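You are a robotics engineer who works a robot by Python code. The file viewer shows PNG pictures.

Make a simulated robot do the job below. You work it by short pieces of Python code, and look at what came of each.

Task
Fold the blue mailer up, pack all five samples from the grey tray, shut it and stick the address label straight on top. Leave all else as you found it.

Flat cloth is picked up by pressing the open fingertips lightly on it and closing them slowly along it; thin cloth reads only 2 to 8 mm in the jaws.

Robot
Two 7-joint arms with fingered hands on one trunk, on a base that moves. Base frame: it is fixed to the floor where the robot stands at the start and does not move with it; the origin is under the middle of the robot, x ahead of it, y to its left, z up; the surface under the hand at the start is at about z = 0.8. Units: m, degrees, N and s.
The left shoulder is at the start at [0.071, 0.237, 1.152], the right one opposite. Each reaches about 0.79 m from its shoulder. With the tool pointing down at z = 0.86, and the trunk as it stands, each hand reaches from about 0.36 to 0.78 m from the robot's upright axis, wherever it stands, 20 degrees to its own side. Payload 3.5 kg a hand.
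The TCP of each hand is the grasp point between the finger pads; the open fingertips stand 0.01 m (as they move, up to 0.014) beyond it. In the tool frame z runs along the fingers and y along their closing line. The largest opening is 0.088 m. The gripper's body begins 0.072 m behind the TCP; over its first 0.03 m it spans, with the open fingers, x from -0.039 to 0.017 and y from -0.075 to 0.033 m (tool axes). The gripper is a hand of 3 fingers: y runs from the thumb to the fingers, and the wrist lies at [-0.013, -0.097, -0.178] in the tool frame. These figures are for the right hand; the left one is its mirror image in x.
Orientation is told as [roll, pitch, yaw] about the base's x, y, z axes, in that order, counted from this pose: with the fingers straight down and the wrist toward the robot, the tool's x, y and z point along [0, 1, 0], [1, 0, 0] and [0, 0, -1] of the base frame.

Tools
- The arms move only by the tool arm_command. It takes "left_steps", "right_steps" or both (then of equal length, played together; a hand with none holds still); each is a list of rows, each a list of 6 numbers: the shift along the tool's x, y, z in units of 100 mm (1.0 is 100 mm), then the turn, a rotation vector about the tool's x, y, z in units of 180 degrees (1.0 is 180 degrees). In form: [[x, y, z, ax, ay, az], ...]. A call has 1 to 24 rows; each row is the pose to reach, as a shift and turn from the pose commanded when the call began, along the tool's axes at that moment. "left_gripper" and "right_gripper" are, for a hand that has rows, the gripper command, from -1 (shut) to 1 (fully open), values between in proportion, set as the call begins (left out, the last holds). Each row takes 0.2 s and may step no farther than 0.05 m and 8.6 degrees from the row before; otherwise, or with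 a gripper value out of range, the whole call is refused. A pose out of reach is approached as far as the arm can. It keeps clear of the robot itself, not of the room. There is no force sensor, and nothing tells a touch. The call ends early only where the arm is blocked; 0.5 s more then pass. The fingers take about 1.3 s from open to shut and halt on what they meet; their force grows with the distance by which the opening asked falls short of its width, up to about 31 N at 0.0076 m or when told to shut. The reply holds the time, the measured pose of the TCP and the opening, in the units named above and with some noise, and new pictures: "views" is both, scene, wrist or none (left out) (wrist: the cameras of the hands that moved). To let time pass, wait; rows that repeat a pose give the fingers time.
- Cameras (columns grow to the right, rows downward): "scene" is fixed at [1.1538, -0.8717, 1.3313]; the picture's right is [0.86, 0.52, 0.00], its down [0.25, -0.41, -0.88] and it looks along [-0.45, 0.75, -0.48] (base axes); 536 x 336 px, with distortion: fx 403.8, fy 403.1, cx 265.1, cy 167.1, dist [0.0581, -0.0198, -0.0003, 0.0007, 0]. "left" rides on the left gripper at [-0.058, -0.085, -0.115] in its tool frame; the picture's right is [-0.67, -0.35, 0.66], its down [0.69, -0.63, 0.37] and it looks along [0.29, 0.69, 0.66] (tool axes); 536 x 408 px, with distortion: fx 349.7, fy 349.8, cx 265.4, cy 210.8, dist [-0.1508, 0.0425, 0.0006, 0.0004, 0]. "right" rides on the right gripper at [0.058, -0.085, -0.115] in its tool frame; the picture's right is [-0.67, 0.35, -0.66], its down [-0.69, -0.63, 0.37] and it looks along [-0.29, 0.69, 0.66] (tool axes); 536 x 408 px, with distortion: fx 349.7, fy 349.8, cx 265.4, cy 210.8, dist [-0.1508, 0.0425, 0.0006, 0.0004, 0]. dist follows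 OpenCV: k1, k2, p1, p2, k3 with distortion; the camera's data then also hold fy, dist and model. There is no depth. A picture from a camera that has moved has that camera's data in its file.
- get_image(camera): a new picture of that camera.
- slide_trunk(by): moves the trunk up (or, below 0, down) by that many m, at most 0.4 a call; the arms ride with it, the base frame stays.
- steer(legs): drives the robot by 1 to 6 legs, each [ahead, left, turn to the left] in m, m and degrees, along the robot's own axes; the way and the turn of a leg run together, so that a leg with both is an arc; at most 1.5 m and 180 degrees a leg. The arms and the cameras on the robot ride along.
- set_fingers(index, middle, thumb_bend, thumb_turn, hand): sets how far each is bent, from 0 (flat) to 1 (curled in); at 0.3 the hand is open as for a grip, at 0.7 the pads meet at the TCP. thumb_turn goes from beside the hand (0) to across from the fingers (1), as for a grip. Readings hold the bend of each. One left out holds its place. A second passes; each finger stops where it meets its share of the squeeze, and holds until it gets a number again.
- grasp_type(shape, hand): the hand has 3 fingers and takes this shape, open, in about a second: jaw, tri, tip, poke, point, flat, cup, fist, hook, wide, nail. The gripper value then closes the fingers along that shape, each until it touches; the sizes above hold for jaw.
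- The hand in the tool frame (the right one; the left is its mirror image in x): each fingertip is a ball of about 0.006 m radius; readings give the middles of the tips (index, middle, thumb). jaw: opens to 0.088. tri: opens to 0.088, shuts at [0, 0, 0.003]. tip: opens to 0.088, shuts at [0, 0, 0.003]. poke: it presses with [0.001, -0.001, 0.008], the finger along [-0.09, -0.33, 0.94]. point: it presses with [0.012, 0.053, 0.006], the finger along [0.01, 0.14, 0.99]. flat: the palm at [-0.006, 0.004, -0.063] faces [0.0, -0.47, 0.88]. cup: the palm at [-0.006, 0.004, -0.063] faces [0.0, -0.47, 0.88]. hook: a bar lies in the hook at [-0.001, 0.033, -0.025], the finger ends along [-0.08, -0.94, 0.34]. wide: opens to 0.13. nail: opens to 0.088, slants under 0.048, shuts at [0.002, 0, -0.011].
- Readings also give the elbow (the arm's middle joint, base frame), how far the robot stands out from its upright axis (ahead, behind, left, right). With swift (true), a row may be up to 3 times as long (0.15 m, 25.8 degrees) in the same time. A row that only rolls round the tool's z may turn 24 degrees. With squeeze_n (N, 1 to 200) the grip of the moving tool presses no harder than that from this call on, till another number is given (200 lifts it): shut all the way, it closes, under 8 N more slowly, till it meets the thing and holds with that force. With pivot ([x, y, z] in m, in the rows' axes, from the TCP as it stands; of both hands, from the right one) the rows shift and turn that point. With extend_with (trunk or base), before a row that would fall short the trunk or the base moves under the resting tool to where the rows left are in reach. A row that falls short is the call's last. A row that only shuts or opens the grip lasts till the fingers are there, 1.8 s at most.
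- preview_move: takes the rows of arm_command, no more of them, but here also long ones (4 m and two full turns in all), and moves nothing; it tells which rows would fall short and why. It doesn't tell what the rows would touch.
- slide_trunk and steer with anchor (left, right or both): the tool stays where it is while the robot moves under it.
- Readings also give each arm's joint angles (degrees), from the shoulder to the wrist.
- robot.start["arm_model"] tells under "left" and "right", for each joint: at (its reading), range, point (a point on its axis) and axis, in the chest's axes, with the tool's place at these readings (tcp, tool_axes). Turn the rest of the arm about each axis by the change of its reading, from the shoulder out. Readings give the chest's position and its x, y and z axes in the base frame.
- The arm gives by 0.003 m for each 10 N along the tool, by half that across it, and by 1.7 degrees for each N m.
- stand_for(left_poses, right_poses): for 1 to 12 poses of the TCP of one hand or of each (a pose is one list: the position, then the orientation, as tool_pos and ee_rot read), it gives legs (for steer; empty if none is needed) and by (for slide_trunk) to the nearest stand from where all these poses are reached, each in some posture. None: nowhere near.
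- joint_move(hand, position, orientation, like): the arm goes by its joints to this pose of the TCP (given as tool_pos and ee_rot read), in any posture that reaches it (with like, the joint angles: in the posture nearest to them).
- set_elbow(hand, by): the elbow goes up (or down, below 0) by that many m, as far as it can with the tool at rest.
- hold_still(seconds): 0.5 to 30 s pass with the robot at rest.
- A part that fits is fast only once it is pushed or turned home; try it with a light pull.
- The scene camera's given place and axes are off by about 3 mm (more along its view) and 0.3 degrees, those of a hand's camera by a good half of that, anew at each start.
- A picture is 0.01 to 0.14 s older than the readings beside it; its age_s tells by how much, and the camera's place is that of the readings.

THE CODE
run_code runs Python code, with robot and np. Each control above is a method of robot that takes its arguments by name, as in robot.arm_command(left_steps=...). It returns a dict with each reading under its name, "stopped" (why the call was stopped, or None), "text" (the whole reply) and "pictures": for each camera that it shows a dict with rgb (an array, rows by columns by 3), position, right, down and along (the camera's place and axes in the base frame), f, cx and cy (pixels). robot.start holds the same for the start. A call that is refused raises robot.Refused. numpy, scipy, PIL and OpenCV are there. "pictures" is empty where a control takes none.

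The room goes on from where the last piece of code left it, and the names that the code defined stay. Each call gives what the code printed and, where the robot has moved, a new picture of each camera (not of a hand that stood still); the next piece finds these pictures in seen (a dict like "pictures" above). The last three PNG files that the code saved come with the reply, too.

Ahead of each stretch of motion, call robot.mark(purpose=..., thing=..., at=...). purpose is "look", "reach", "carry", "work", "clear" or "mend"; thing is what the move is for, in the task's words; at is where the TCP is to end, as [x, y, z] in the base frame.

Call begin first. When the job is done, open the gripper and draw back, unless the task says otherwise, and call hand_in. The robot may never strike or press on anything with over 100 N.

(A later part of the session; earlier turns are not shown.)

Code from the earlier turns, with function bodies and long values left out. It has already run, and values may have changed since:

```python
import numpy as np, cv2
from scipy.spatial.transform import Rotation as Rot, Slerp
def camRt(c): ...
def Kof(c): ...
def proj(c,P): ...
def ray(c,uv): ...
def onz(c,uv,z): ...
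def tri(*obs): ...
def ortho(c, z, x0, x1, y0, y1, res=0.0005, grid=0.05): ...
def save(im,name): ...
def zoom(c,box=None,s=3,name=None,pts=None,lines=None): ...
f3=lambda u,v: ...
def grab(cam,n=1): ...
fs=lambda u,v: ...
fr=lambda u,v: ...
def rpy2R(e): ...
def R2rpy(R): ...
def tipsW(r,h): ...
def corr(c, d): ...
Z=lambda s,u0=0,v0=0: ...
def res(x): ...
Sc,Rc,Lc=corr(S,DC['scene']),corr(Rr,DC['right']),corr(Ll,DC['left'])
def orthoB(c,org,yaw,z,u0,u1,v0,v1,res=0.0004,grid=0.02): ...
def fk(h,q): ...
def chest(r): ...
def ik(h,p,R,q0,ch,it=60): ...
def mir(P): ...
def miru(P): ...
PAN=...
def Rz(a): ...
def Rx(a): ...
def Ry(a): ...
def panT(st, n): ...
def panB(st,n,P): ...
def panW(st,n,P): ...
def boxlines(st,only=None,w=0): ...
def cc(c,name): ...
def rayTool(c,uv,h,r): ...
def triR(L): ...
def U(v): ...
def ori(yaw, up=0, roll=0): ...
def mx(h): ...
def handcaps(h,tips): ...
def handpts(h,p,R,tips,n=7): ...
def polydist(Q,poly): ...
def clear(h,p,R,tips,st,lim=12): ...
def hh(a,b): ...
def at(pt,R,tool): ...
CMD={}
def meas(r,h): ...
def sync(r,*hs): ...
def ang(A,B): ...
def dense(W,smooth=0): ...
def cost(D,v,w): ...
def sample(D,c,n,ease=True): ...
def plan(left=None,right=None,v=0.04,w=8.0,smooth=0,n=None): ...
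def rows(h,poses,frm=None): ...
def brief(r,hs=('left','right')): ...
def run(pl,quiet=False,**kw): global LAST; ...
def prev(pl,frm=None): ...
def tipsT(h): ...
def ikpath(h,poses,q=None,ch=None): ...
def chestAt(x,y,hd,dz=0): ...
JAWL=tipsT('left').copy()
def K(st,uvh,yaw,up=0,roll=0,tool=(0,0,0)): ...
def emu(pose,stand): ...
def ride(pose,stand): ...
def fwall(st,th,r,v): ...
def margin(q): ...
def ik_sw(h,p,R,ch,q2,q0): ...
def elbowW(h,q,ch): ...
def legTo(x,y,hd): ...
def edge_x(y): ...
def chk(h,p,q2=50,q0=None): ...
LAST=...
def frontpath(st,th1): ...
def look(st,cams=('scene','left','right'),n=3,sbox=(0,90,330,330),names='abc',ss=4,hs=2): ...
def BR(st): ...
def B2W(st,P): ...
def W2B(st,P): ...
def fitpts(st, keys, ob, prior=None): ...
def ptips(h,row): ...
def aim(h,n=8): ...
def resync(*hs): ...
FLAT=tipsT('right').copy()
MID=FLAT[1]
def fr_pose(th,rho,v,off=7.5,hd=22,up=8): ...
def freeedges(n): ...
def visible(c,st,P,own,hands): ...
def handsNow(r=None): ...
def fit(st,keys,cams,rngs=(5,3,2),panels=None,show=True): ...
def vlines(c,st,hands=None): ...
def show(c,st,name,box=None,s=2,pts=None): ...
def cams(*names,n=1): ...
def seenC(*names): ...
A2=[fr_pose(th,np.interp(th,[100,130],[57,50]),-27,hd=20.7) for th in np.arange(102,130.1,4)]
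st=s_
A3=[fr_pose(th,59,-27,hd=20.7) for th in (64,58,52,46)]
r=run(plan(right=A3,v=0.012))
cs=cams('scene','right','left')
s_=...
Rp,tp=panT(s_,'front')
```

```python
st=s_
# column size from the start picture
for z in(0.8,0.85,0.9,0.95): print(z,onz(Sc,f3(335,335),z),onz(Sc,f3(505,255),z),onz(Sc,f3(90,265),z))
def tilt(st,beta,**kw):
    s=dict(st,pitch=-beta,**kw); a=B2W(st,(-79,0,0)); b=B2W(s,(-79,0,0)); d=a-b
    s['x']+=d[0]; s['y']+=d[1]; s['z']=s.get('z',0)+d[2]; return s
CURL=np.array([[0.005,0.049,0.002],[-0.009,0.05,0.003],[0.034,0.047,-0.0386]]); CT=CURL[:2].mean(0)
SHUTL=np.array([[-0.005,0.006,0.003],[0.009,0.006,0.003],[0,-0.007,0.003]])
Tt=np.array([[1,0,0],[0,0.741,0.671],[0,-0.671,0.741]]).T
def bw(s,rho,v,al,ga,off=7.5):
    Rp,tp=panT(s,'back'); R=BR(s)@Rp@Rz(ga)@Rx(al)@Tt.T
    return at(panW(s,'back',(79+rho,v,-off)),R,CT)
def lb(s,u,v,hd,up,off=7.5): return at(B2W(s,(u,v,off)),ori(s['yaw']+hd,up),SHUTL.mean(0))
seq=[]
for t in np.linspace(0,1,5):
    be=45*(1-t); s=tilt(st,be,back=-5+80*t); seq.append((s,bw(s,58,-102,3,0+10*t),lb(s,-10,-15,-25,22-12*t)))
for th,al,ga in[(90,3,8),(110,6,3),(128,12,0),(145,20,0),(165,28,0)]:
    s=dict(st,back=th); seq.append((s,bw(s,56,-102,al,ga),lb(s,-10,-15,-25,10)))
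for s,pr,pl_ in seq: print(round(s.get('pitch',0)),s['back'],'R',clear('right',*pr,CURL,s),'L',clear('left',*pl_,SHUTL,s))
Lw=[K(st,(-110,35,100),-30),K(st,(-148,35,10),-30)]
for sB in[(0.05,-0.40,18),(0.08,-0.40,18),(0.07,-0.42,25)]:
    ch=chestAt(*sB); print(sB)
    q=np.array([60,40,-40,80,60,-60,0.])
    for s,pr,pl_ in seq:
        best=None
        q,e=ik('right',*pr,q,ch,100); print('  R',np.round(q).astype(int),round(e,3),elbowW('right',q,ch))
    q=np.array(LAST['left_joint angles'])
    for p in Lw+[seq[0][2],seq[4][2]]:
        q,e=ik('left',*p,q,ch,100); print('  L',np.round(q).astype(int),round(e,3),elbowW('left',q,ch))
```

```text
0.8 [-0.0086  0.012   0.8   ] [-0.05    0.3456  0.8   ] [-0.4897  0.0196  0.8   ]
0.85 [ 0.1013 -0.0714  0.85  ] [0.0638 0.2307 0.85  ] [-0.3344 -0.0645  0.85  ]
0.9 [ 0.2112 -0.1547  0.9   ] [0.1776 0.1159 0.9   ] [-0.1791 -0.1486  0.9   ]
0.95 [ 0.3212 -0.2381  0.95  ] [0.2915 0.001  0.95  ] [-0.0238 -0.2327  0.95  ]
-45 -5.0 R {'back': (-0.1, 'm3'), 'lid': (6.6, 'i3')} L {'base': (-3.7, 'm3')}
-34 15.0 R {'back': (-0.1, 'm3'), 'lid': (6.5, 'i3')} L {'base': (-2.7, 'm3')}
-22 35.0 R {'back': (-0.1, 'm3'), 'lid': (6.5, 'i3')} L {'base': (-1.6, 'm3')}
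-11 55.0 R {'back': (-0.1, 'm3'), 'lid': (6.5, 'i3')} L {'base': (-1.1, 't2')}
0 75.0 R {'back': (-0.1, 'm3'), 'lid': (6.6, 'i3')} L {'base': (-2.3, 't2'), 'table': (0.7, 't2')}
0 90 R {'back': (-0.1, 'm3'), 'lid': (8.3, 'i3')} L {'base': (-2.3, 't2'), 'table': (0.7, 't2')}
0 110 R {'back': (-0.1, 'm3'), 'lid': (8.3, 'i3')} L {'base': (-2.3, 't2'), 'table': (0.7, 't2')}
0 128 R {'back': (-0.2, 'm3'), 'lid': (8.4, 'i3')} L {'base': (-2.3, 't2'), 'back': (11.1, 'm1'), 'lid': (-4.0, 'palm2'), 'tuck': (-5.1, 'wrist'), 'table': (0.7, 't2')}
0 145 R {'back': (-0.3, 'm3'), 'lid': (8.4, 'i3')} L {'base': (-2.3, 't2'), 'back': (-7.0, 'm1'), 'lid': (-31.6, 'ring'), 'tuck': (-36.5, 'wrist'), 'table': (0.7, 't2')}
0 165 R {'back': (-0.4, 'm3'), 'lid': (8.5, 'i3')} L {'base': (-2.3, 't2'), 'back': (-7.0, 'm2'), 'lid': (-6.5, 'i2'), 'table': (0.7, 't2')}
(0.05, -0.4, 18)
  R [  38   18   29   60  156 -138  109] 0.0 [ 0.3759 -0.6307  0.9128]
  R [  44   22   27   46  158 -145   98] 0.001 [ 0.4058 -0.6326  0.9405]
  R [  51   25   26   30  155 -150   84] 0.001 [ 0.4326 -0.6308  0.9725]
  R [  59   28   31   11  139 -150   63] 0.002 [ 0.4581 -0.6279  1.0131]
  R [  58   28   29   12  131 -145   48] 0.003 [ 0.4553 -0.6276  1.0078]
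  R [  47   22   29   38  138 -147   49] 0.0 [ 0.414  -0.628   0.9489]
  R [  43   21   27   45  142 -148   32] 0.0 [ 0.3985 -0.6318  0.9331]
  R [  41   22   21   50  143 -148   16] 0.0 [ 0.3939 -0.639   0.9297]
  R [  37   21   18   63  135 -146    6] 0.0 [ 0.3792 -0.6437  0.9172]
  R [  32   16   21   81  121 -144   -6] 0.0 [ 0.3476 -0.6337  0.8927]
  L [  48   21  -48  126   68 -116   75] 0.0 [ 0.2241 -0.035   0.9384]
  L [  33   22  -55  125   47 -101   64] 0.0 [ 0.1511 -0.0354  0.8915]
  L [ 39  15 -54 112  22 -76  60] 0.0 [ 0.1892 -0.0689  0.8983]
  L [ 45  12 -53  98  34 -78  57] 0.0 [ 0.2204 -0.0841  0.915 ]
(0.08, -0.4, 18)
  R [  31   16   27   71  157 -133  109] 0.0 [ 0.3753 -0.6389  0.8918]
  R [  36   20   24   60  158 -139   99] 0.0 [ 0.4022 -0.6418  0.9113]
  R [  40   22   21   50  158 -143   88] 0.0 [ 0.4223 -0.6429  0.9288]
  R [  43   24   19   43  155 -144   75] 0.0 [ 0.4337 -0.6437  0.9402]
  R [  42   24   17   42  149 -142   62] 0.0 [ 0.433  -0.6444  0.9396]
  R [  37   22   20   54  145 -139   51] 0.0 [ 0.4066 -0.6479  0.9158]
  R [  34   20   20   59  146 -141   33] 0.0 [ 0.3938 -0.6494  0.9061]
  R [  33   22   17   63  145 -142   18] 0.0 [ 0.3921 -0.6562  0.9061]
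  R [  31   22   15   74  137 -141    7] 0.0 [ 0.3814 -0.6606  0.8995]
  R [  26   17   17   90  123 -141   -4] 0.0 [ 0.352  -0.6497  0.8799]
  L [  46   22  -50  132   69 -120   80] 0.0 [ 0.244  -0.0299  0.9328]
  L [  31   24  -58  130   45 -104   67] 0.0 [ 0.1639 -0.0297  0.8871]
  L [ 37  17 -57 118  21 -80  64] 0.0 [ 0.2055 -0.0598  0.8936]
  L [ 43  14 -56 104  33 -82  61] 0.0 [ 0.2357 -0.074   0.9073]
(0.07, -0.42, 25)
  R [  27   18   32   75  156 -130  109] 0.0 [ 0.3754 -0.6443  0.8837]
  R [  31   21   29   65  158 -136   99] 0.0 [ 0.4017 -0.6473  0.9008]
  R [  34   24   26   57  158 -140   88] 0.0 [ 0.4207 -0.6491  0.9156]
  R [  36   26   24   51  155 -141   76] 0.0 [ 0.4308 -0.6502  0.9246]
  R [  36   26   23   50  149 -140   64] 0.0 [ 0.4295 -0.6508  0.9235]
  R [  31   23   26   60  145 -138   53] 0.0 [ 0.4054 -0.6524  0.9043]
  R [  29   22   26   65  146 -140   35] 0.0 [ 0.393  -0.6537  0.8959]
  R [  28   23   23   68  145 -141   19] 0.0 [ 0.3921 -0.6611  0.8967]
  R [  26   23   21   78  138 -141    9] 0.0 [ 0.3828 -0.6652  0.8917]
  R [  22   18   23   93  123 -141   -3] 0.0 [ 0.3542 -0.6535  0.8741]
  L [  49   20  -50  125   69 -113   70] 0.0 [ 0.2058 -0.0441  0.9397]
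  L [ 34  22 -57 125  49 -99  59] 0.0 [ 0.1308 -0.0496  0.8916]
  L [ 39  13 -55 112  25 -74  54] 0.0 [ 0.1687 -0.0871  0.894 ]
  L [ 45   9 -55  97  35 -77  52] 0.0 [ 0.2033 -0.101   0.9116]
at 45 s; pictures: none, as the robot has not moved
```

```python
def armclear(h,q,ch,st):
    pts=fk(h,q)[2]@ch[1].T+ch[0]; P=np.vstack([np.linspace(pts[3],pts[5],12)]); Q=W2B(st,P); out={}
    for n in PAN:
        Rp,t=panT(st,n); F=(Q-t)@Rp; d=np.hypot(polydist(F[:,:2],PAN[n][3]),F[:,2]).min()-50
        if d<25: out[n]=round(d)
    return out
sB=(0.075,-0.42,24.0)
s45=tilt(st,42,back=-5); SBY=bw(s45,58,-228,3,0,22)
print(W2B(st,SBY[0]+SBY[1]@CT), SBY[0],R2rpy(SBY[1]))
PREB=emu(SBY,sB); print('pre',PREB[0],W2B(st,PREB[0]+PREB[1]@CT))
resync()
Wr=[K(st,(-150,-70,70),30,8,0,MID),(PREB[0]*0.5+0.5*CMD['right'][0]+[0,0,0.05],Slerp([0,1],Rot.from_matrix([CMD['right'][1],PREB[1]]))(0.45).as_matrix()),PREB]
LA=K(st,(-108,35,105),-30)
pl=plan(left=[(CMD['left'][0]+[0,0,0.05],CMD['left'][1]),K(st,(-40,38,115),-36),LA],right=Wr,smooth=10)
print(len(pl['right']),prev(pl))
for (q,e),p,pL in list(zip(ikpath('right',pl['right']),pl['right'],pl['left']))[::2]: print(np.round(q).astype(int),round(e,3),clear('right',*p,FLAT,st),clear('left',*pL,JAWL,st),hh(('left',*pL,JAWL),('right',*p,FLAT)))
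ch=chestAt(*sB)
for q2 in(25,40,55,70):
  for q0 in([50,q2,-30,80,140,-120,100],[50,q2,-30,80,-40,120,-80]):
    q,e=ik_sw('right',*SBY,ch,q2,np.array(q0,float)); print(np.round(q).astype(int),round(e,3),elbowW('right',q,ch))
```

```text
[  97.9777 -228.      123.0579] [ 0.6345 -0.5967  0.9495] [135.8173  30.2882  69.0323]
pre [ 0.3652 -0.7034  0.9495] [-166.8742 -318.1541  123.0579]
left aim shift mm [ 0.   0.9 -0.2] 0.28
aim fit poor right 0.0015139523352735787
right aim shift mm [0.1 0.1 0.1] 0.59
20 every row is in reach
left fingertips at the last pose, as now bent (base frame): [[0.461, -0.337, 0.905], [0.467, -0.325, 0.903], [0.375, -0.293, 0.906]]
right fingertips at the last pose, as now bent (base frame): [[0.425, -0.667, 0.903], [0.413, -0.655, 0.892], [0.432, -0.708, 0.921]]
[ 14  23 -27 129  40 -92  45] 0.0 {} {'base': (-0.0, 't2'), 'table': (3.0, 't2')} (114, 'cam', 'i2')
[ 14  34 -14 132  66 -92  43] 0.0 {} {} (156, 'cam', 'i2')
[ 16  39  -7 126  85 -93  48] 0.0 {} {} (179, 'cam', 'i3')
[ 18  44  -2 118 102 -93  52] 0.0 {} {} (197, 'cam', 't2')
[ 19  48   1 109 118 -93  56] 0.0 {} {} (209, 'i1', 'i3')
[ 19  49   3  98 133 -97  57] 0.0 {} {} (228, 'i1', 'i3')
[  20   46    6   86  146 -107   63] 0.0 {} {} (252, 'i2', 'i3')
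[  24   36   20   74  156 -131   83] 0.0 {} {} (272, 'i2', 'm3')
[  25   35   24   63  162 -140   96] 0.034 {} {} (289, 'i2', 'm3')
[  26   36   27   53  162 -147  109] 0.098 {} {} (306, 'i2', 'm3')
[  25   27   40   64  164 -141  115] 0.038 [ 0.3879 -0.6968  0.9019]
[  21   36   24   61 -101  133 -172] 0.024 [ 0.3847 -0.7403  0.9192]
[  25   28   38   63  164 -139  113] 0.04 [ 0.3881 -0.7027  0.9041]
[  20   41   16   60  -91  128 -172] 0.019 [ 0.3865 -0.7575  0.9311]
[  24   29   36   63  164 -137  111] 0.047 [ 0.3879 -0.7087  0.9063]
[  18   46    8   61  -80  122 -172] 0.022 [ 0.3878 -0.7747  0.9448]
[  24   31   34   63  164 -135  109] 0.056 [ 0.3875 -0.7146  0.9085]
[  18   50    2   62  -71  117 -172] 0.031 [ 0.3888 -0.7891  0.958 ]
at 52 s; pictures: scene
```

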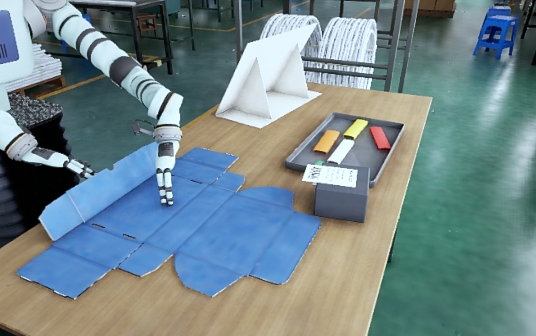

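```python
def bw(s,rho,v,al,ga,off=7.5,ro=0):
    Rp,tp=panT(s,'back'); R=BR(s)@Rp@Ry(-ro)@Rz(ga)@Rx(al)@Tt.T
    return at(panW(s,'back',(79+rho,v,-off-6.5*np.sin(np.radians(abs(ro))))),R,CT)
ch=chestAt(*sB)
for nm,s,a in[('sby',s45,(55,-228,0,10,22,35)),('sby',s45,(55,-228,0,20,22,35)),('in',s45,(55,-102,0,10,7.5,30)),('in',s45,(55,-102,3,15,7.5,30)),('mid',tilt(st,20,back=37),(55,-102,3,12,7.5,20)),('flat',dict(st,back=75),(55,-102,3,12,7.5,12)),('110',dict(st,back=110),(55,-102,8,8,7.5,0)),('165',dict(st,back=165),(55,-102,30,0,7.5,0))]:
    p=bw(s,*a); print(nm,a,clear('right',*p,CURL,s))
    for q2 in(30,45,60):
        q,e=ik_sw('right',*p,ch,q2,np.array([35,q2,0,70,140,-125,60.])); print('    ',np.round(q).astype(int),round(e,3),elbowW('right',q,ch),armclear('right',q,ch,s))
```

```text
sby (55, -228, 0, 10, 22, 35) {}
     [  27   37   28   61  164 -145   81] 0.025 [ 0.4116 -0.7305  0.9346] {}
     [  26   39   25   61  164 -141   77] 0.025 [ 0.4112 -0.7386  0.939 ] {}
     [  25   41   22   62  164 -137   74] 0.031 [ 0.4102 -0.7469  0.9434] {}
sby (55, -228, 0, 20, 22, 35) {}
     [  29   42   22   62  164 -147   84] 0.022 [ 0.4242 -0.7419  0.9534] {}
     [  28   45   18   62  164 -142   80] 0.018 [ 0.424  -0.7516  0.9601] {}
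     [  27   47   14   63  164 -137   75] 0.023 [ 0.4229 -0.7619  0.967 ] {}
in (55, -102, 0, 10, 7.5, 30) {'back': (-0.2, 'i3'), 'lid': (9.2, 'i3'), 'dustR': (4.5, 't2'), 'eBR': (9.5, 't1')}
     [  28   30   17   73  153 -125   79] 0.0 [ 0.4075 -0.6909  0.9138] {'inR': 8}
     [  27   45   -4   73  163 -104   61] 0.0 [ 0.4189 -0.7469  0.9516] {}
     [  26   48   -8   75  164 -100   57] 0.013 [ 0.4203 -0.7584  0.9615] {}
in (55, -102, 3, 15, 7.5, 30) {'back': (-0.2, 'i3'), 'lid': (8.7, 't2'), 'dustR': (0.3, 't1')}
     [  33   30   17   69  156 -136   87] 0.0 [ 0.4252 -0.6789  0.9244] {'inR': 10}
     [  31   45   -5   69  164 -113   67] 0.0 [ 0.4353 -0.7352  0.9607] {}
     [  31   47   -8   71  164 -109   64] 0.014 [ 0.4349 -0.7449  0.967 ] {}
mid (55, -102, 3, 12, 7.5, 20) {'back': (-0.1, 'i3'), 'lid': (9.5, 'i3'), 'dustR': (9.1, 't1')}
     [  35   30   16   59  151 -133   66] 0.0 [ 0.4333 -0.6721  0.9298] {}
     [  34   44  -11   59  164 -111   47] 0.001 [ 0.4451 -0.7228  0.9638] {}
     [  34   46  -12   61  164 -108   46] 0.015 [ 0.4436 -0.7304  0.967 ] {}
flat (55, -102, 3, 12, 7.5, 12) {'back': (-0.0, 'i3'), 'lid': (9.4, 'i3')}
     [  33   30   12   56  146 -127   47] 0.0 [ 0.4249 -0.6765  0.9235] {}
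     [  33   45  -18   56  163 -106   28] 0.0 [ 0.4418 -0.7252  0.9615] {}
     [  33   47  -20   58  164 -102   27] 0.014 [ 0.4412 -0.7338  0.9664] {}
110 (55, -102, 8, 8, 7.5, 0) {'back': (-0.1, 'm3'), 'lid': (9.3, 'i3')}
     [  26   30   11   69  145 -123   27] 0.0 [ 0.3973 -0.6952  0.9077] {}
     [  26   45  -12   69  156 -102   10] 0.0 [ 0.415  -0.7464  0.9475] {}
     [ 28  53 -25  70 164 -93   1] 0.007 [ 0.4279 -0.7661  0.9764] {}
165 (55, -102, 30, 0, 7.5, 0) {'base': (11.8, 'm3'), 'back': (-0.4, 'm3'), 'lid': (9.4, 'i3')}
     [  19   30    9   94  121 -120  -12] 0.0 [ 0.3683 -0.7122  0.8957] {}
     [ 19  45  -6  94 124 -97 -22] 0.0 [ 0.3879 -0.7659  0.9381] {}
     [ 24  60 -24  94 131 -77 -33] 0.0 [ 0.4152 -0.8001  0.9974] {}
at 52 s; pictures: none, as the robot has not moved
```

```python
tests=[('sby',s45,(55,-228,-18,15,22,40)),('in',s45,(55,-102,2,12,7.5,30)),('flat',dict(st,back=75),(55,-102,3,12,7.5,12)),('165',dict(st,back=165),(55,-102,30,0,7.5,0))]
for sB in[(0.085,-0.48,20),(0.09,-0.52,15),(0.075,-0.48,28)]:
  ch=chestAt(*sB); print(sB)
  for nm,s,a in tests:
    p=bw(s,*a)
    for q2 in(25,45):
        q,e=ik_sw('right',*p,ch,q2,np.array([35,q2,0,70,140,-125,60.])); print('  ',nm,np.round(q).astype(int),round(e,3),elbowW('right',q,ch),armclear('right',q,ch,s))
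  for p in Lw+[seq[0][2],seq[4][2]]:
        q,e=ik_sw('left',*p,ch,35,np.array([40,35,-50,120,50,-100,60.])); print('   L',np.round(q).astype(int),round(e,3),elbowW('left',q,ch))
```

```text
(0.085, -0.48, 20)
   sby [  23   25   27   88  133 -121   74] 0.0 [ 0.3672 -0.7697  0.8925] {}
   sby [ 17  45   6  88 141 -91  55] 0.0 [ 0.3666 -0.8551  0.9401] {}
   in [  37   25    6   70  146 -118   75] 0.0 [ 0.4247 -0.7248  0.9212] {'inR': 21}
   in [ 40  45 -25  70 164 -93  53] 0.0 [ 0.4512 -0.7909  0.9744] {}
   flat [  39   25    1   55  140 -114   40] 0.0 [ 0.4322 -0.7171  0.9266] {}
   flat [ 43  42 -35  56 164 -92  22] 0.004 [ 0.4594 -0.7676  0.9718] {}
   165 [  27   25   -2   92  112 -112  -11] 0.0 [ 0.3838 -0.7456  0.8954] {}
   165 [ 32  45 -25  92 119 -83 -22] 0.0 [ 0.4227 -0.8115  0.9552] {}
   L [  42   35  -42  135   73 -109   67] 0.0 [ 0.1946 -0.0463  0.9471]
   L [ 25  35 -47 134  51 -94  54] 0.0 [ 0.1124 -0.0601  0.9024]
   L [ 43  35 -60 123  26 -70  69] 0.0 [ 0.1966 -0.0508  0.9443]
   L [ 60  35 -73 110  38 -66  76] 0.0 [ 0.2597 -0.0517  1.0003]
(0.09, -0.52, 15)
   sby [  28   25   13   87  127 -107   68] 0.0 [ 0.3673 -0.8169  0.8991] {}
   sby [ 27  45  -9  87 138 -80  52] 0.0 [ 0.3791 -0.8944  0.9502] {}
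   in [  45   25  -12   63  147 -103   64] 0.0 [ 0.4379 -0.7664  0.9449] {}
   in [ 50  38 -37  65 164 -87  49] 0.007 [ 0.4606 -0.8083  0.986 ] {}
   flat [ 49  25 -23  46 148 -99  28] 0.0 [ 0.45   -0.7531  0.9568] {}
   flat [ 53  33 -44  50 164 -88  19] 0.012 [ 0.4637 -0.7797  0.9798] {}
   165 [ 37  25 -18  85 109 -99 -15] 0.0 [ 0.4034 -0.7836  0.9158] {}
   165 [ 50  45 -49  86 124 -67 -28] 0.0 [ 0.4561 -0.8385  0.9968] {}
   L [  27   35  -24  140   78 -116   59] 0.0 [ 0.1674 -0.0947  0.9135]
   L [  9  35 -30 138  54 -95  41] 0.0 [ 0.0744 -0.1104  0.8889]
   L [ 24  35 -39 128  31 -69  49] 0.0 [ 0.1492 -0.1021  0.9026]
   L [ 34  35 -46 116  41 -73  52] 0.0 [ 0.2014 -0.0997  0.9238]
(0.075, -0.48, 28)
   sby [  18   25   39   91  137 -128   79] 0.0 [ 0.3708 -0.7501  0.8859] {}
   sby [  7  45  19  90 143 -94  56] 0.0 [ 0.3645 -0.8446  0.9363] {}
   in [  30   25   20   76  147 -125   83] 0.0 [ 0.4217 -0.703   0.9054] {'inR': 11}
   in [ 28  45  -7  75 159 -98  59] 0.0 [ 0.4437 -0.7787  0.9524] {}
   flat [  31   25   17   62  138 -122   48] 0.0 [ 0.4262 -0.6978  0.9078] {}
   flat [ 31  45 -19  62 159 -95  26] 0.0 [ 0.4548 -0.7646  0.9562] {}
   165 [  20   25   10   96  114 -118   -9] 0.0 [ 0.379  -0.7297  0.8841] {}
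   165 [ 20  45  -9  96 118 -89 -19] 0.0 [ 0.4135 -0.8002  0.9379] {}
   L [ 57  35 -55 126  72 -94  64] 0.0 [ 0.1833 -0.029   0.9985]
   L [ 42  35 -60 126  53 -85  57] 0.0 [ 0.121  -0.0408  0.9406]
   L [ 76  34 -90 115  21 -59  98] 0.001 [ 0.2383 -0.0378  1.0673]
   L [ 78  27 -90 100  38 -53  83] 0.008 [ 0.2604 -0.0657  1.0642]
at 52 s; pictures: none, as the robot has not moved
```

```python
sB=(0.075,-0.47,24.0)
SBY=bw(s45,55,-228,-18,15,22,40); PREB=emu(SBY,sB); print('pre',PREB[0],W2B(st,PREB[0]+PREB[1]@CT))
Wr=[K(st,(-160,-70,70),30,8,0,MID),(PREB[0]*0.5+0.5*CMD['right'][0]+[0,0,0.04],Slerp([0,1],Rot.from_matrix([CMD['right'][1],PREB[1]]))(0.45).as_matrix()),PREB]
pl=plan(left=[(CMD['left'][0]+[0,0,0.05],CMD['left'][1]),K(st,(-40,38,115),-36),LA],right=Wr,smooth=10)
print(len(pl['right']),prev(pl))
for (q,e),p,pL in list(zip(ikpath('right',pl['right']),pl['right'],pl['left']))[::3]: print(np.round(q).astype(int),round(e,3),clear('right',*p,FLAT,st),clear('left',*pL,JAWL,st),hh(('left',*pL,JAWL),('right',*p,FLAT)))
print(prev(plan(left=[emu(p,sB) for p in Lw+[K(st,(-90,10,90),-25,20),seq[0][2],seq[4][2]]])))
print(prev(plan(right=Wr+[emu(bw(s,*a),sB) for nm,s,a in tests[1:]])))
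# ride check
x0,y0,h0=LAST['robot x, y, heading']
for t in np.linspace(0,1,6):
    p=ride(PREB,np.array([x0,y0,h0])*(1-t)+t*np.array(sB)); print(W2B(st,p[0]+p[1]@CT).round(),clear('right',*p,FLAT,st,40),(p[0]+p[1]@[-.0127,-.097,-.178]).round(2))
```

```text
pre [ 0.3648 -0.6365  0.9377] [-145.2023 -273.0829  117.9157]
14 every row is in reach
left fingertips at the last pose, as now bent (base frame): [[0.461, -0.337, 0.905], [0.467, -0.325, 0.903], [0.375, -0.293, 0.906]]
right fingertips at the last pose, as now bent (base frame): [[0.447, -0.632, 0.922], [0.447, -0.629, 0.902], [0.431, -0.655, 0.958]]
[ 14  23 -27 129  39 -92  45] 0.0 {} {'base': (2.9, 't2'), 'table': (5.9, 't2')} (116, 'cam', 'i2')
[ 13  35  -9 131  72 -92  47] 0.0 {} {} (168, 'cam', 'i2')
[ 15  40   1 122  93 -90  56] 0.0 {} {} (183, 'cam', 't2')
[ 13  43  10 107 117 -89  53] 0.0 {} {} (226, 'i1', 'i3')
[ 13  43  15  90 138 -97  57] 0.0 {} {} (273, 'i2', 'm3')
every row is in reach
left fingertips at the last pose, as now bent (base frame): [[0.392, -0.423, 0.819], [0.402, -0.413, 0.817], [0.322, -0.359, 0.804]]
every row is in reach
right fingertips at the last pose, as now bent (base frame): [[0.377, -0.458, 0.851], [0.395, -0.454, 0.843], [0.349, -0.486, 0.871]]
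[-145. -273.  118.] {} [ 0.33 -0.83  0.98]
[ -91. -267.  118.] {} [ 0.39 -0.83  0.98]
[ -40. -259.  118.] {} [ 0.46 -0.82  0.98]
[   9. -249.  118.] {} [ 0.52 -0.81  0.98]
[  55. -239.  118.] {} [ 0.58 -0.8   0.98]
[  98. -228.  118.] {} [ 0.64 -0.78  0.98]
at 55 s; pictures: scene
```

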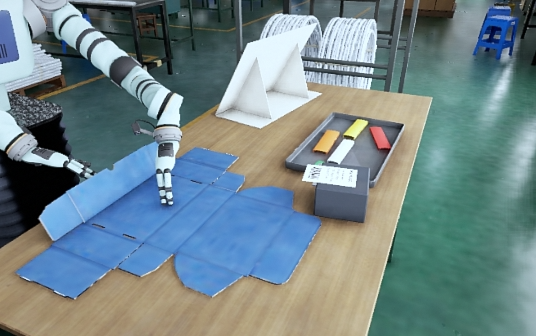

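```python
robot.mark(purpose='reach',thing='front and back wall of the blue mailer',at=[float(x) for x in LA[0]])
r=run(pl,left_gripper=-1.0,squeeze_n=12); print(r['right_elbow'],r['left_fingertips'])
LAST=robot.steer(legs=[legTo(*sB)],anchor='left'); print(LAST['robot x, y, heading'],LAST['stopped']); brief(LAST); sync(LAST,'left','right'); print(LAST['left_elbow'],LAST['right_elbow'])
LAST=robot.set_fingers(index=0.3,middle=0.3,hand='right'); print(LAST['right_fingertips'],LAST['right_bend'])
cs=cams('scene','right','left'); st=fit(st,['x','y','yaw','front'],cs)
show(cs[0],st,'a.png',(0,60,330,330),4); show(cs[1],st,'b.png'); show(cs[2],st,'c.png')
```

```text
> left joints allow a turn about the tool's z of: [140.0, -70.0]
  > right joints allow a turn about the tool's z of: [80.0, -50.0]
left t 59.1 [ 0.4189 -0.3132  0.9078] [  0.2   0.3 -24.9] err mm [ 0.8 -1.2  1. ] deg 0.4 w 0.0 q [  56   23  -40  103   65 -104   67]
right t 59.1 [ 0.3653 -0.6374  0.9368] [83.6 18.3 15.8] err mm [ 0.5 -0.9 -0.9] deg 0.7 w 0.0001 q [ 12  48  11  88 145 -92  53]
[0.0421, -0.7985, 0.9487] [[-0.0072, -0.0008, 0.002], [0.0082, 0.002, 0.0021], [0.0005, -0.0004, 0.0011]]
[0.0759, -0.4749, 23.7] None
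left t 64.4 [ 0.4189 -0.3174  0.9068] [  0.2   0.2 -25.3] err mm [ 0.8 -5.4  0. ] deg 0.5 w 0.0 q [  48   30  -44  130   74 -110   66]
right t 64.4 [ 0.6101 -0.5903  0.9376] [83.6 18.4 36. ] err mm [245.3  46.2  -0.1] deg 20.7 w 0.0001 q [ 12  48  11  88 145 -92  53]
[0.1928, -0.0554, 0.9564] [0.3608, -0.853, 0.9477]
[[0.0061, 0.065, -0.0071], [-0.0091, 0.0753, -0.0032], [0.0343, 0.0468, -0.0385]] [0.16, 0.1, 0.33, 0.05]
{'x': (0.5295, 0.2), 'y': (-0.3378, 0.4), 'yaw': (5.1, 0.1), 'front': (66.6, 0.2)} n 599 med 0.44
at 66 s; pictures: scene, right, left, a.png, b.png, c.png
```

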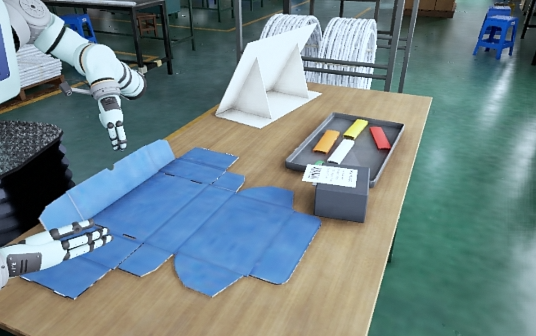

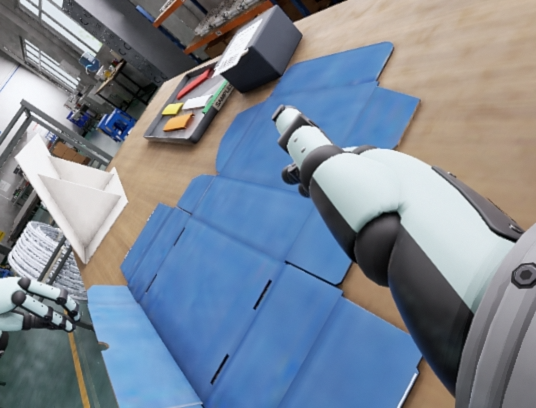

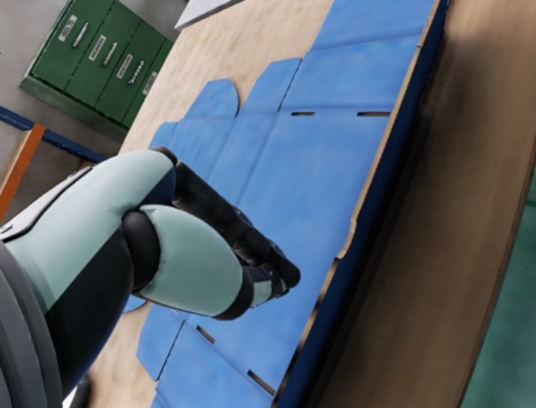

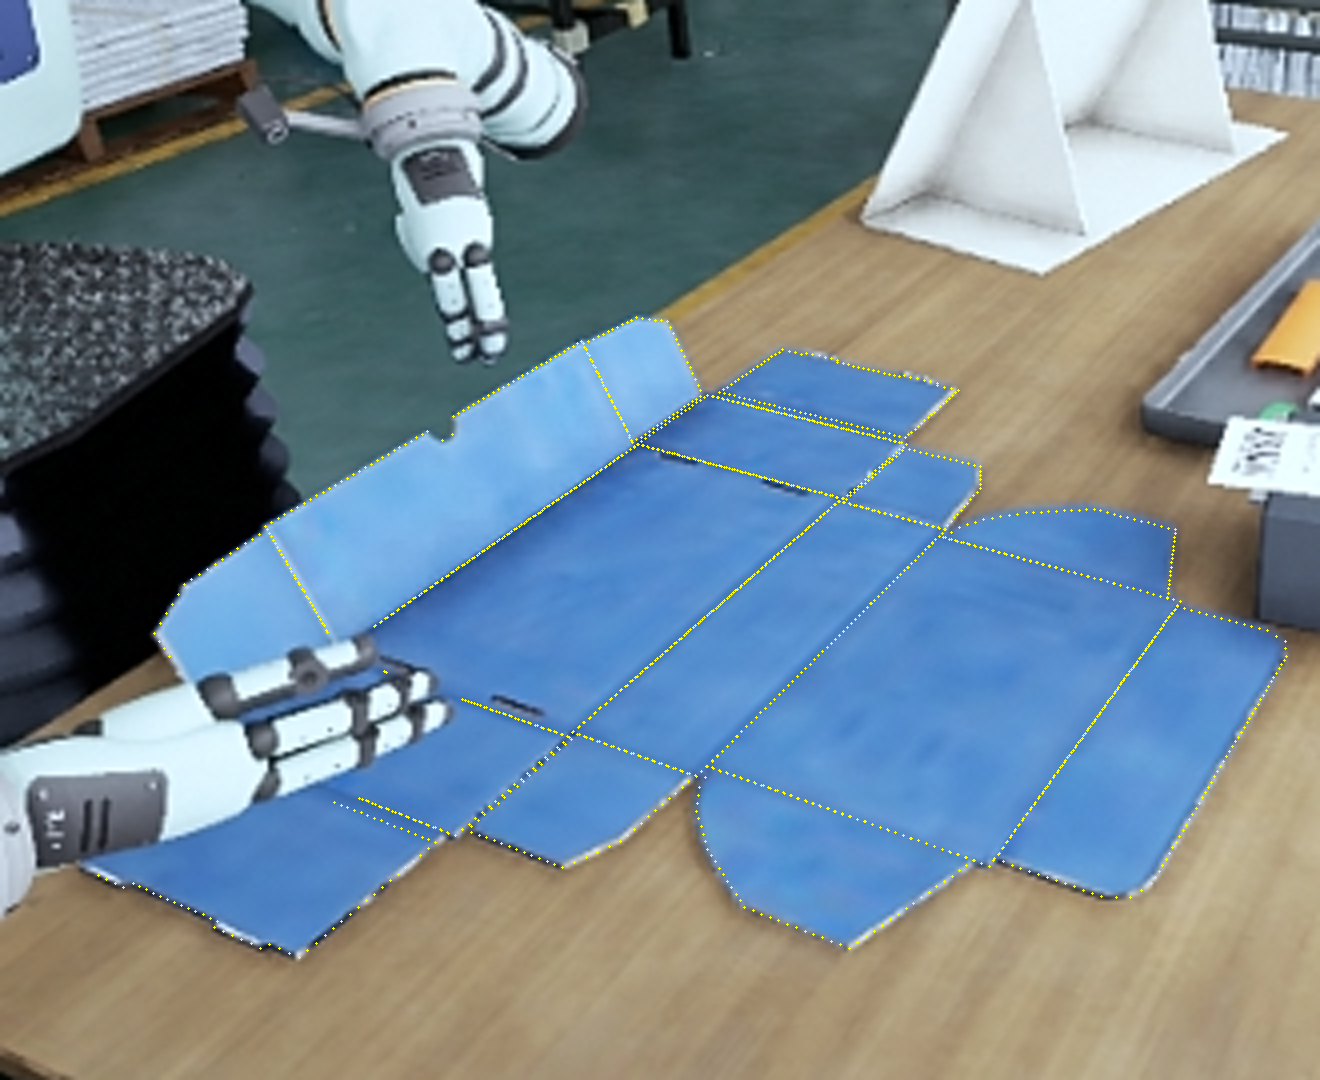

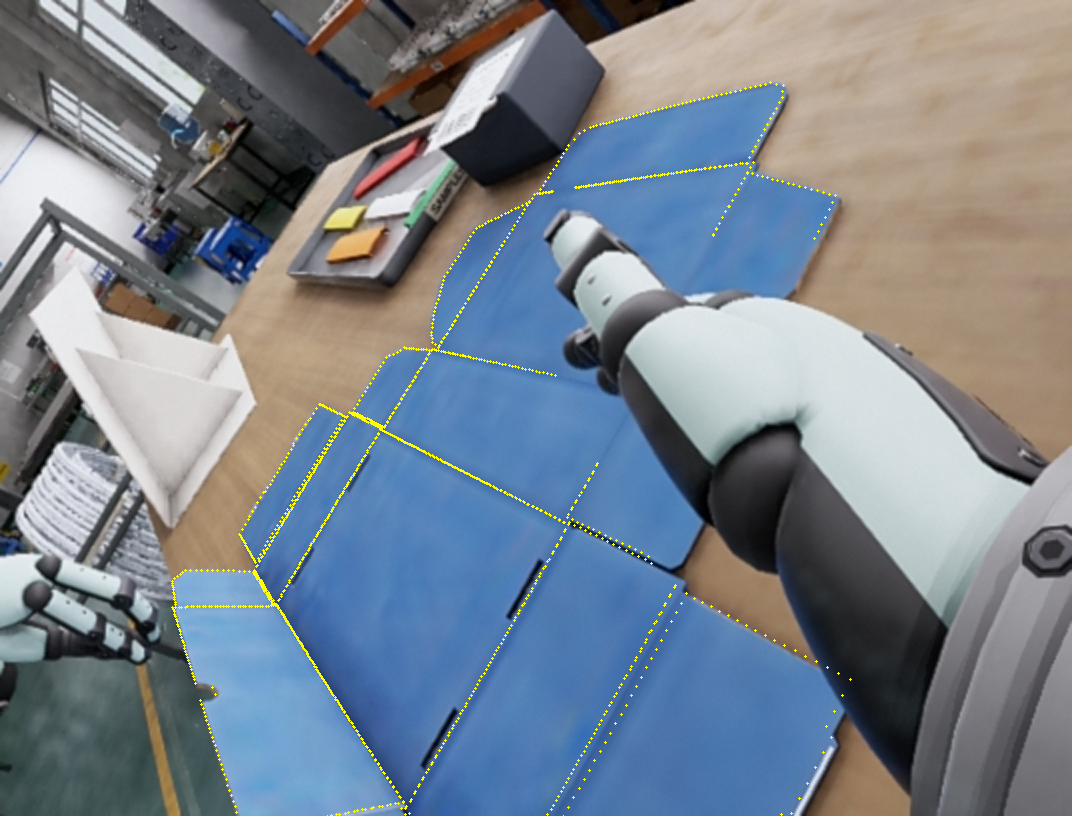

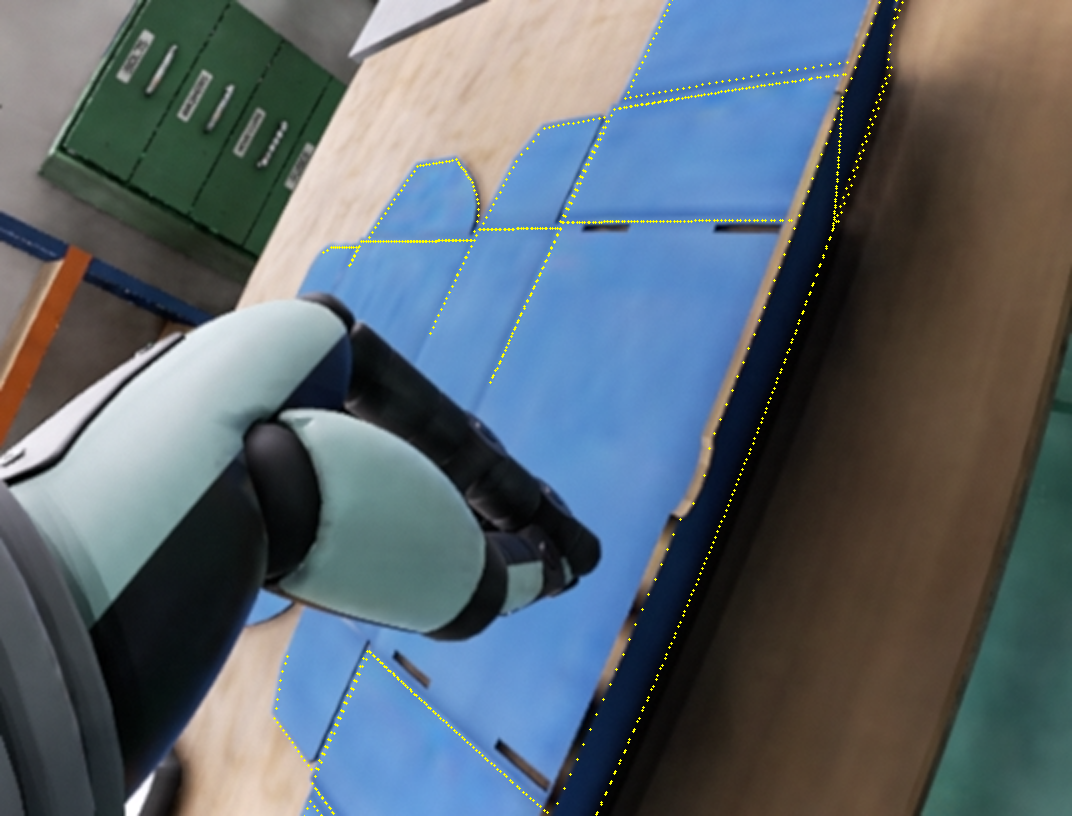

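```python
resync()
GL=np.array([[-0.005,0.008,0.003],[0.009,0.008,0.003],[0,-0.009,0.003]])
def lfw(th,rho,off,v=38,hd=-25,up=0): return K(st,panB({'front':th},'front',(-79-rho,v,off)),hd,up,0,GL[0])
L0=K(st,panB({'front':66.6},'front',(-158,38,6.9))+[0,0,4],-25,0,0,GL[0])
robot.mark(purpose='reach',thing='front wall of the blue mailer',at=[float(x) for x in L0[0]])
r=run(plan(left=[L0],v=0.008),left_gripper=-0.93,squeeze_n=200); print(r['left_fingertips'],r['right_fingertips'],r['right_bend'])
Rp,tp=panT(st,'front'); print((W2B(st,tipsW(LAST,'left'))-tp)@Rp)
At=[lfw(th,np.interp(th,[10,45,66.6],[69,76,79]),np.interp(th,[45,66.6],[7.5,6.9])) for th in np.linspace(66.6,10,15)]
print(prev(plan(left=At,v=0.01)))
```

```text
left aim shift mm [-0.8  0.3  0.8] 0.14
right aim shift mm [ 0.8 -0.4 -0.6] 0.43
  > left joints allow a turn about the tool's z of: [290.0, -40.0]
left t 67.1 [ 0.417  -0.3014  0.883 ] [ -0.1   0.2 -20. ] err mm [ 0.3  0.3 -1. ] deg 0.2 w 0.0015 q [  43   31  -45  130   68 -108   67]
[[-0.0052, 0.0072, 0.0029], [0.009, 0.0067, 0.0045], [0.0002, -0.0079, 0.0034]] [[0.0051, 0.0502, 0.0012], [-0.0095, 0.064, 0.003], [0.0343, 0.0468, -0.0385]] [0.3, 0.2, 0.33, 0.12]
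[[-160.9886   38.4346    7.6585]
 [-157.2924   51.5097   12.1116]
 [-165.0956   49.7217   -2.9789]]
every row is in reach
left fingertips at the last pose, as now bent (base frame): [[0.38, -0.313, 0.821], [0.385, -0.3, 0.82], [0.368, -0.303, 0.821]]
at 67 s; pictures: scene, right, left
```

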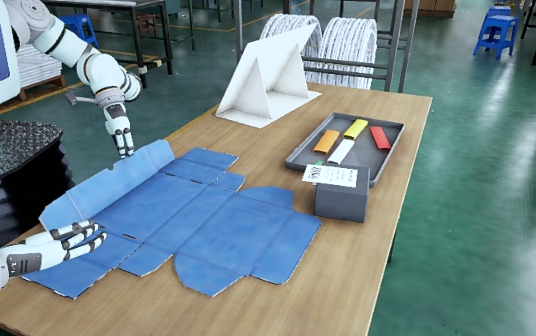

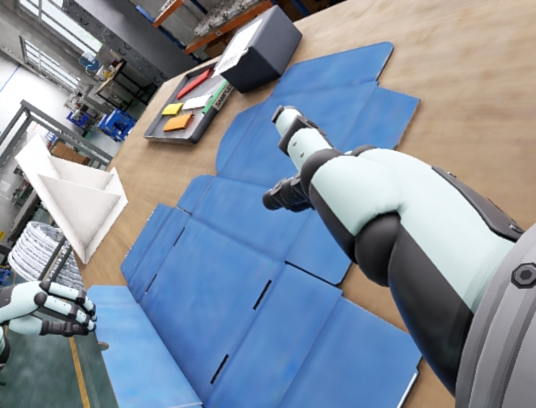

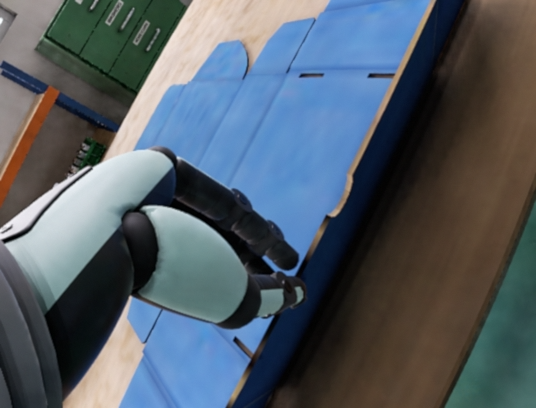

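```python
robot.mark(purpose='work',thing='tip the blue mailer up by its front wall',at=[float(x) for x in At[-1][0]])
r=run(plan(left=At,v=0.009)); print(r['left_fingertips'],r['right_fingertips'],r['right_bend'])
cs=cams('scene','right','left')
s_=tilt(st,40,front=50); show(cs[0],s_,'a.png',(0,30,330,330),4)
```

```text
> left joints allow a turn about the tool's z of: [290.0, -70.0]
left t 70.1 [ 0.3763 -0.3043  0.8238] [  0.    0.1 -20.1] err mm [ 1.   1.1 -0.4] deg 0.2 w 0.0025 q [ 32  34 -50 132  53 -98  61]
[[-0.0051, 0.008, 0.0028], [0.009, 0.0067, 0.0045], [0.0002, -0.0079, 0.0034]] [[0.0051, 0.0502, 0.0012], [-0.0082, 0.0513, 0.0044], [0.0343, 0.0468, -0.0385]] [0.3, 0.29, 0.33, 0.15]
at 70 s; pictures: scene, left, a.png
```

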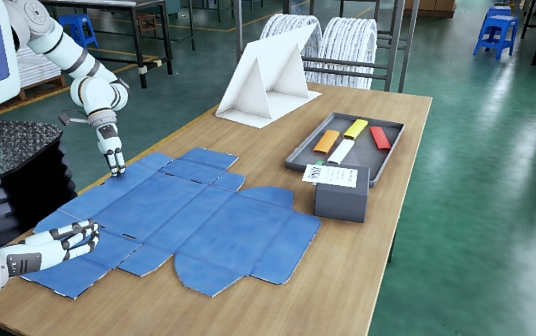

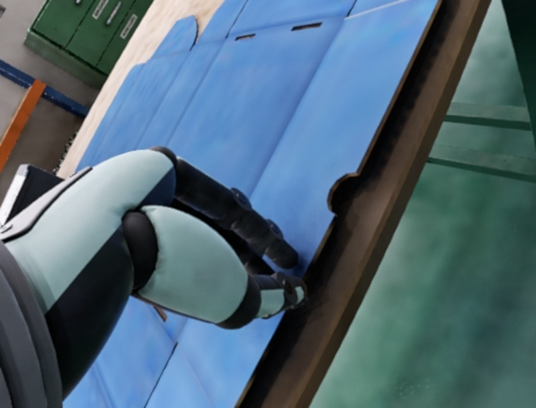

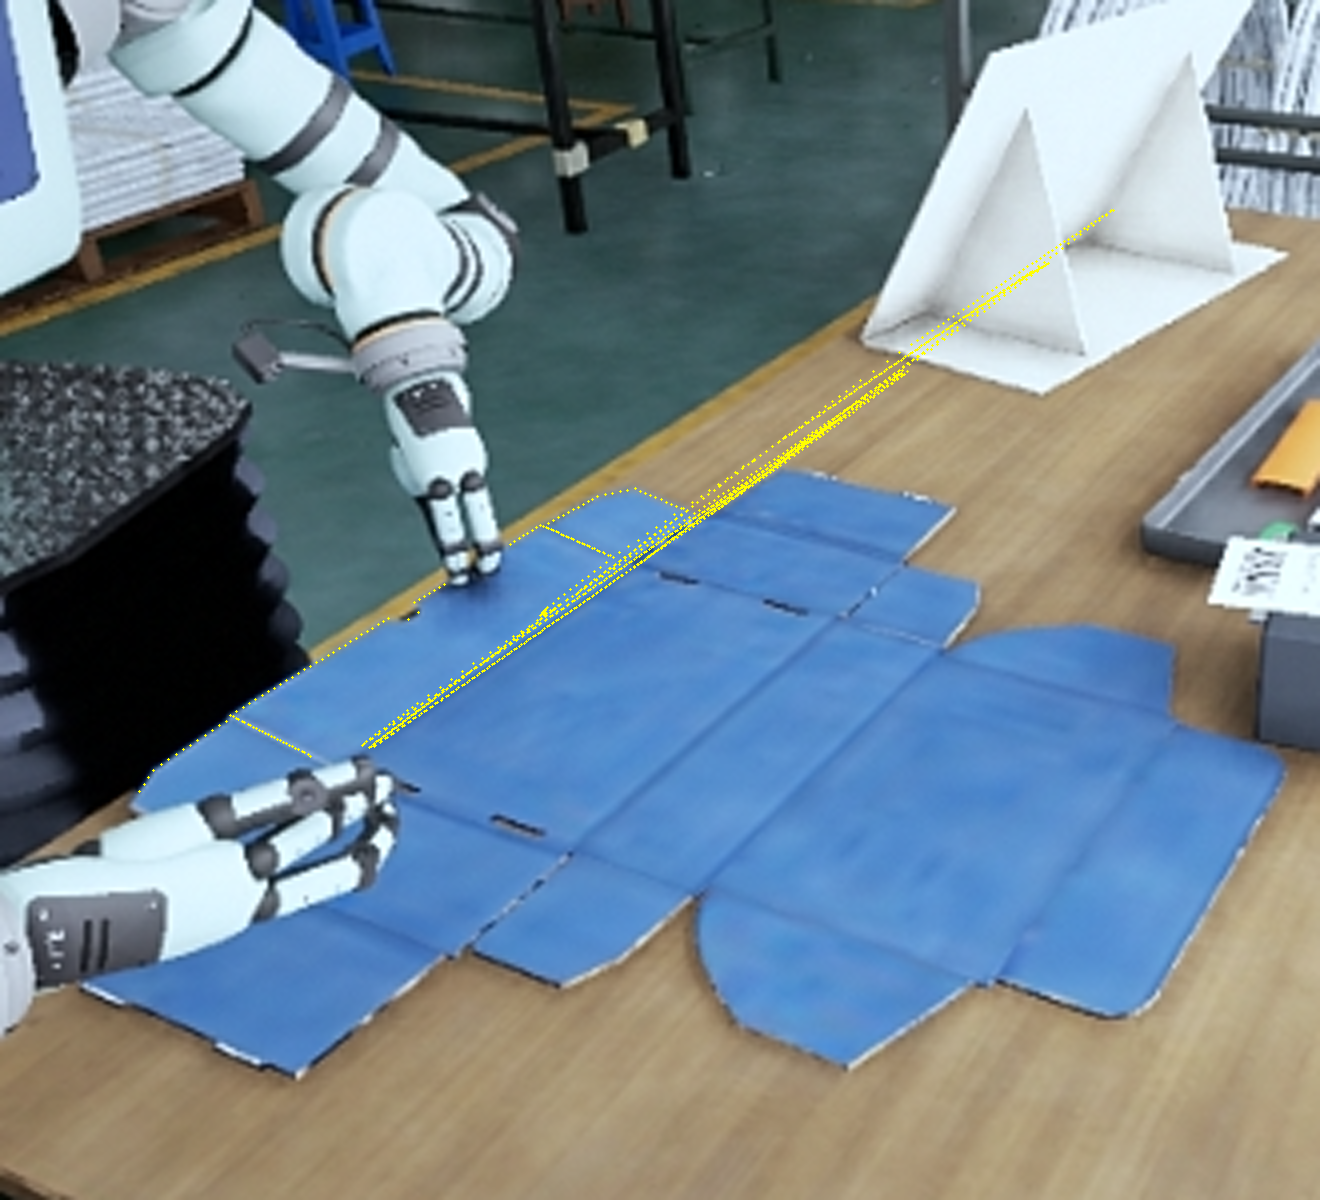

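```python
s_=fit(dict(st,front=10),['x','y','yaw','front','pitch','z'],cs)
Ab=[lfw(th,np.interp(th,[10,60],[69,76]),7.5) for th in np.linspace(14,56,8)]+[lfw(62,92,8)]
robot.mark(purpose='mend',thing='front wall of the blue mailer',at=[float(x) for x in Ab[-1][0]])
r=run(plan(left=Ab,v=0.016,smooth=3))
cs=cams('scene','right','left')
for a0 in(25,35,45,55,65): s_=fit(dict(st,front=a0),['x','y','yaw','front'],cs,rngs=(8,4,2))
show(cs[0],s_,'a.png',(0,60,330,330),4)
```

```text
{'x': (0.5287, 0.2), 'y': (-0.3384, 0.4), 'yaw': (5.1, 0.1), 'front': (8.3, 0.5), 'pitch': (-0.1, 0.1), 'z': (0.0011, 0.3)} n 527 med 0.42
  > left joints allow a turn about the tool's z of: [300.0, -40.0]
left t 71.6 [ 0.4069 -0.3021  0.8896] [  0.    0.1 -20.1] err mm [ 1.2  0.6 -0.2] deg 0.2 w 0.0021 q [  43   32  -44  132   69 -110   69]
{'x': (0.5293, 0.2), 'y': (-0.3376, 0.4), 'yaw': (5.1, 0.1), 'front': (31.7, 0.3)} n 555 med 0.4
{'x': (0.5293, 0.2), 'y': (-0.3376, 0.4), 'yaw': (5.1, 0.1), 'front': (31.7, 0.3)} n 555 med 0.4
{'x': (0.5293, 0.2), 'y': (-0.3376, 0.4), 'yaw': (5.1, 0.1), 'front': (31.7, 0.3)} n 555 med 0.4
{'x': (0.5301, 0.2), 'y': (-0.3377, 0.4), 'yaw': (5.3, 0.1), 'front': (55.5, 0.2)} n 497 med 0.42
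{'x': (0.5296, 0.2), 'y': (-0.3376, 0.4), 'yaw': (5.2, 0.1), 'front': (65.2, 0.7)} n 485 med 0.5
at 72 s; pictures: scene, left, a.png
```

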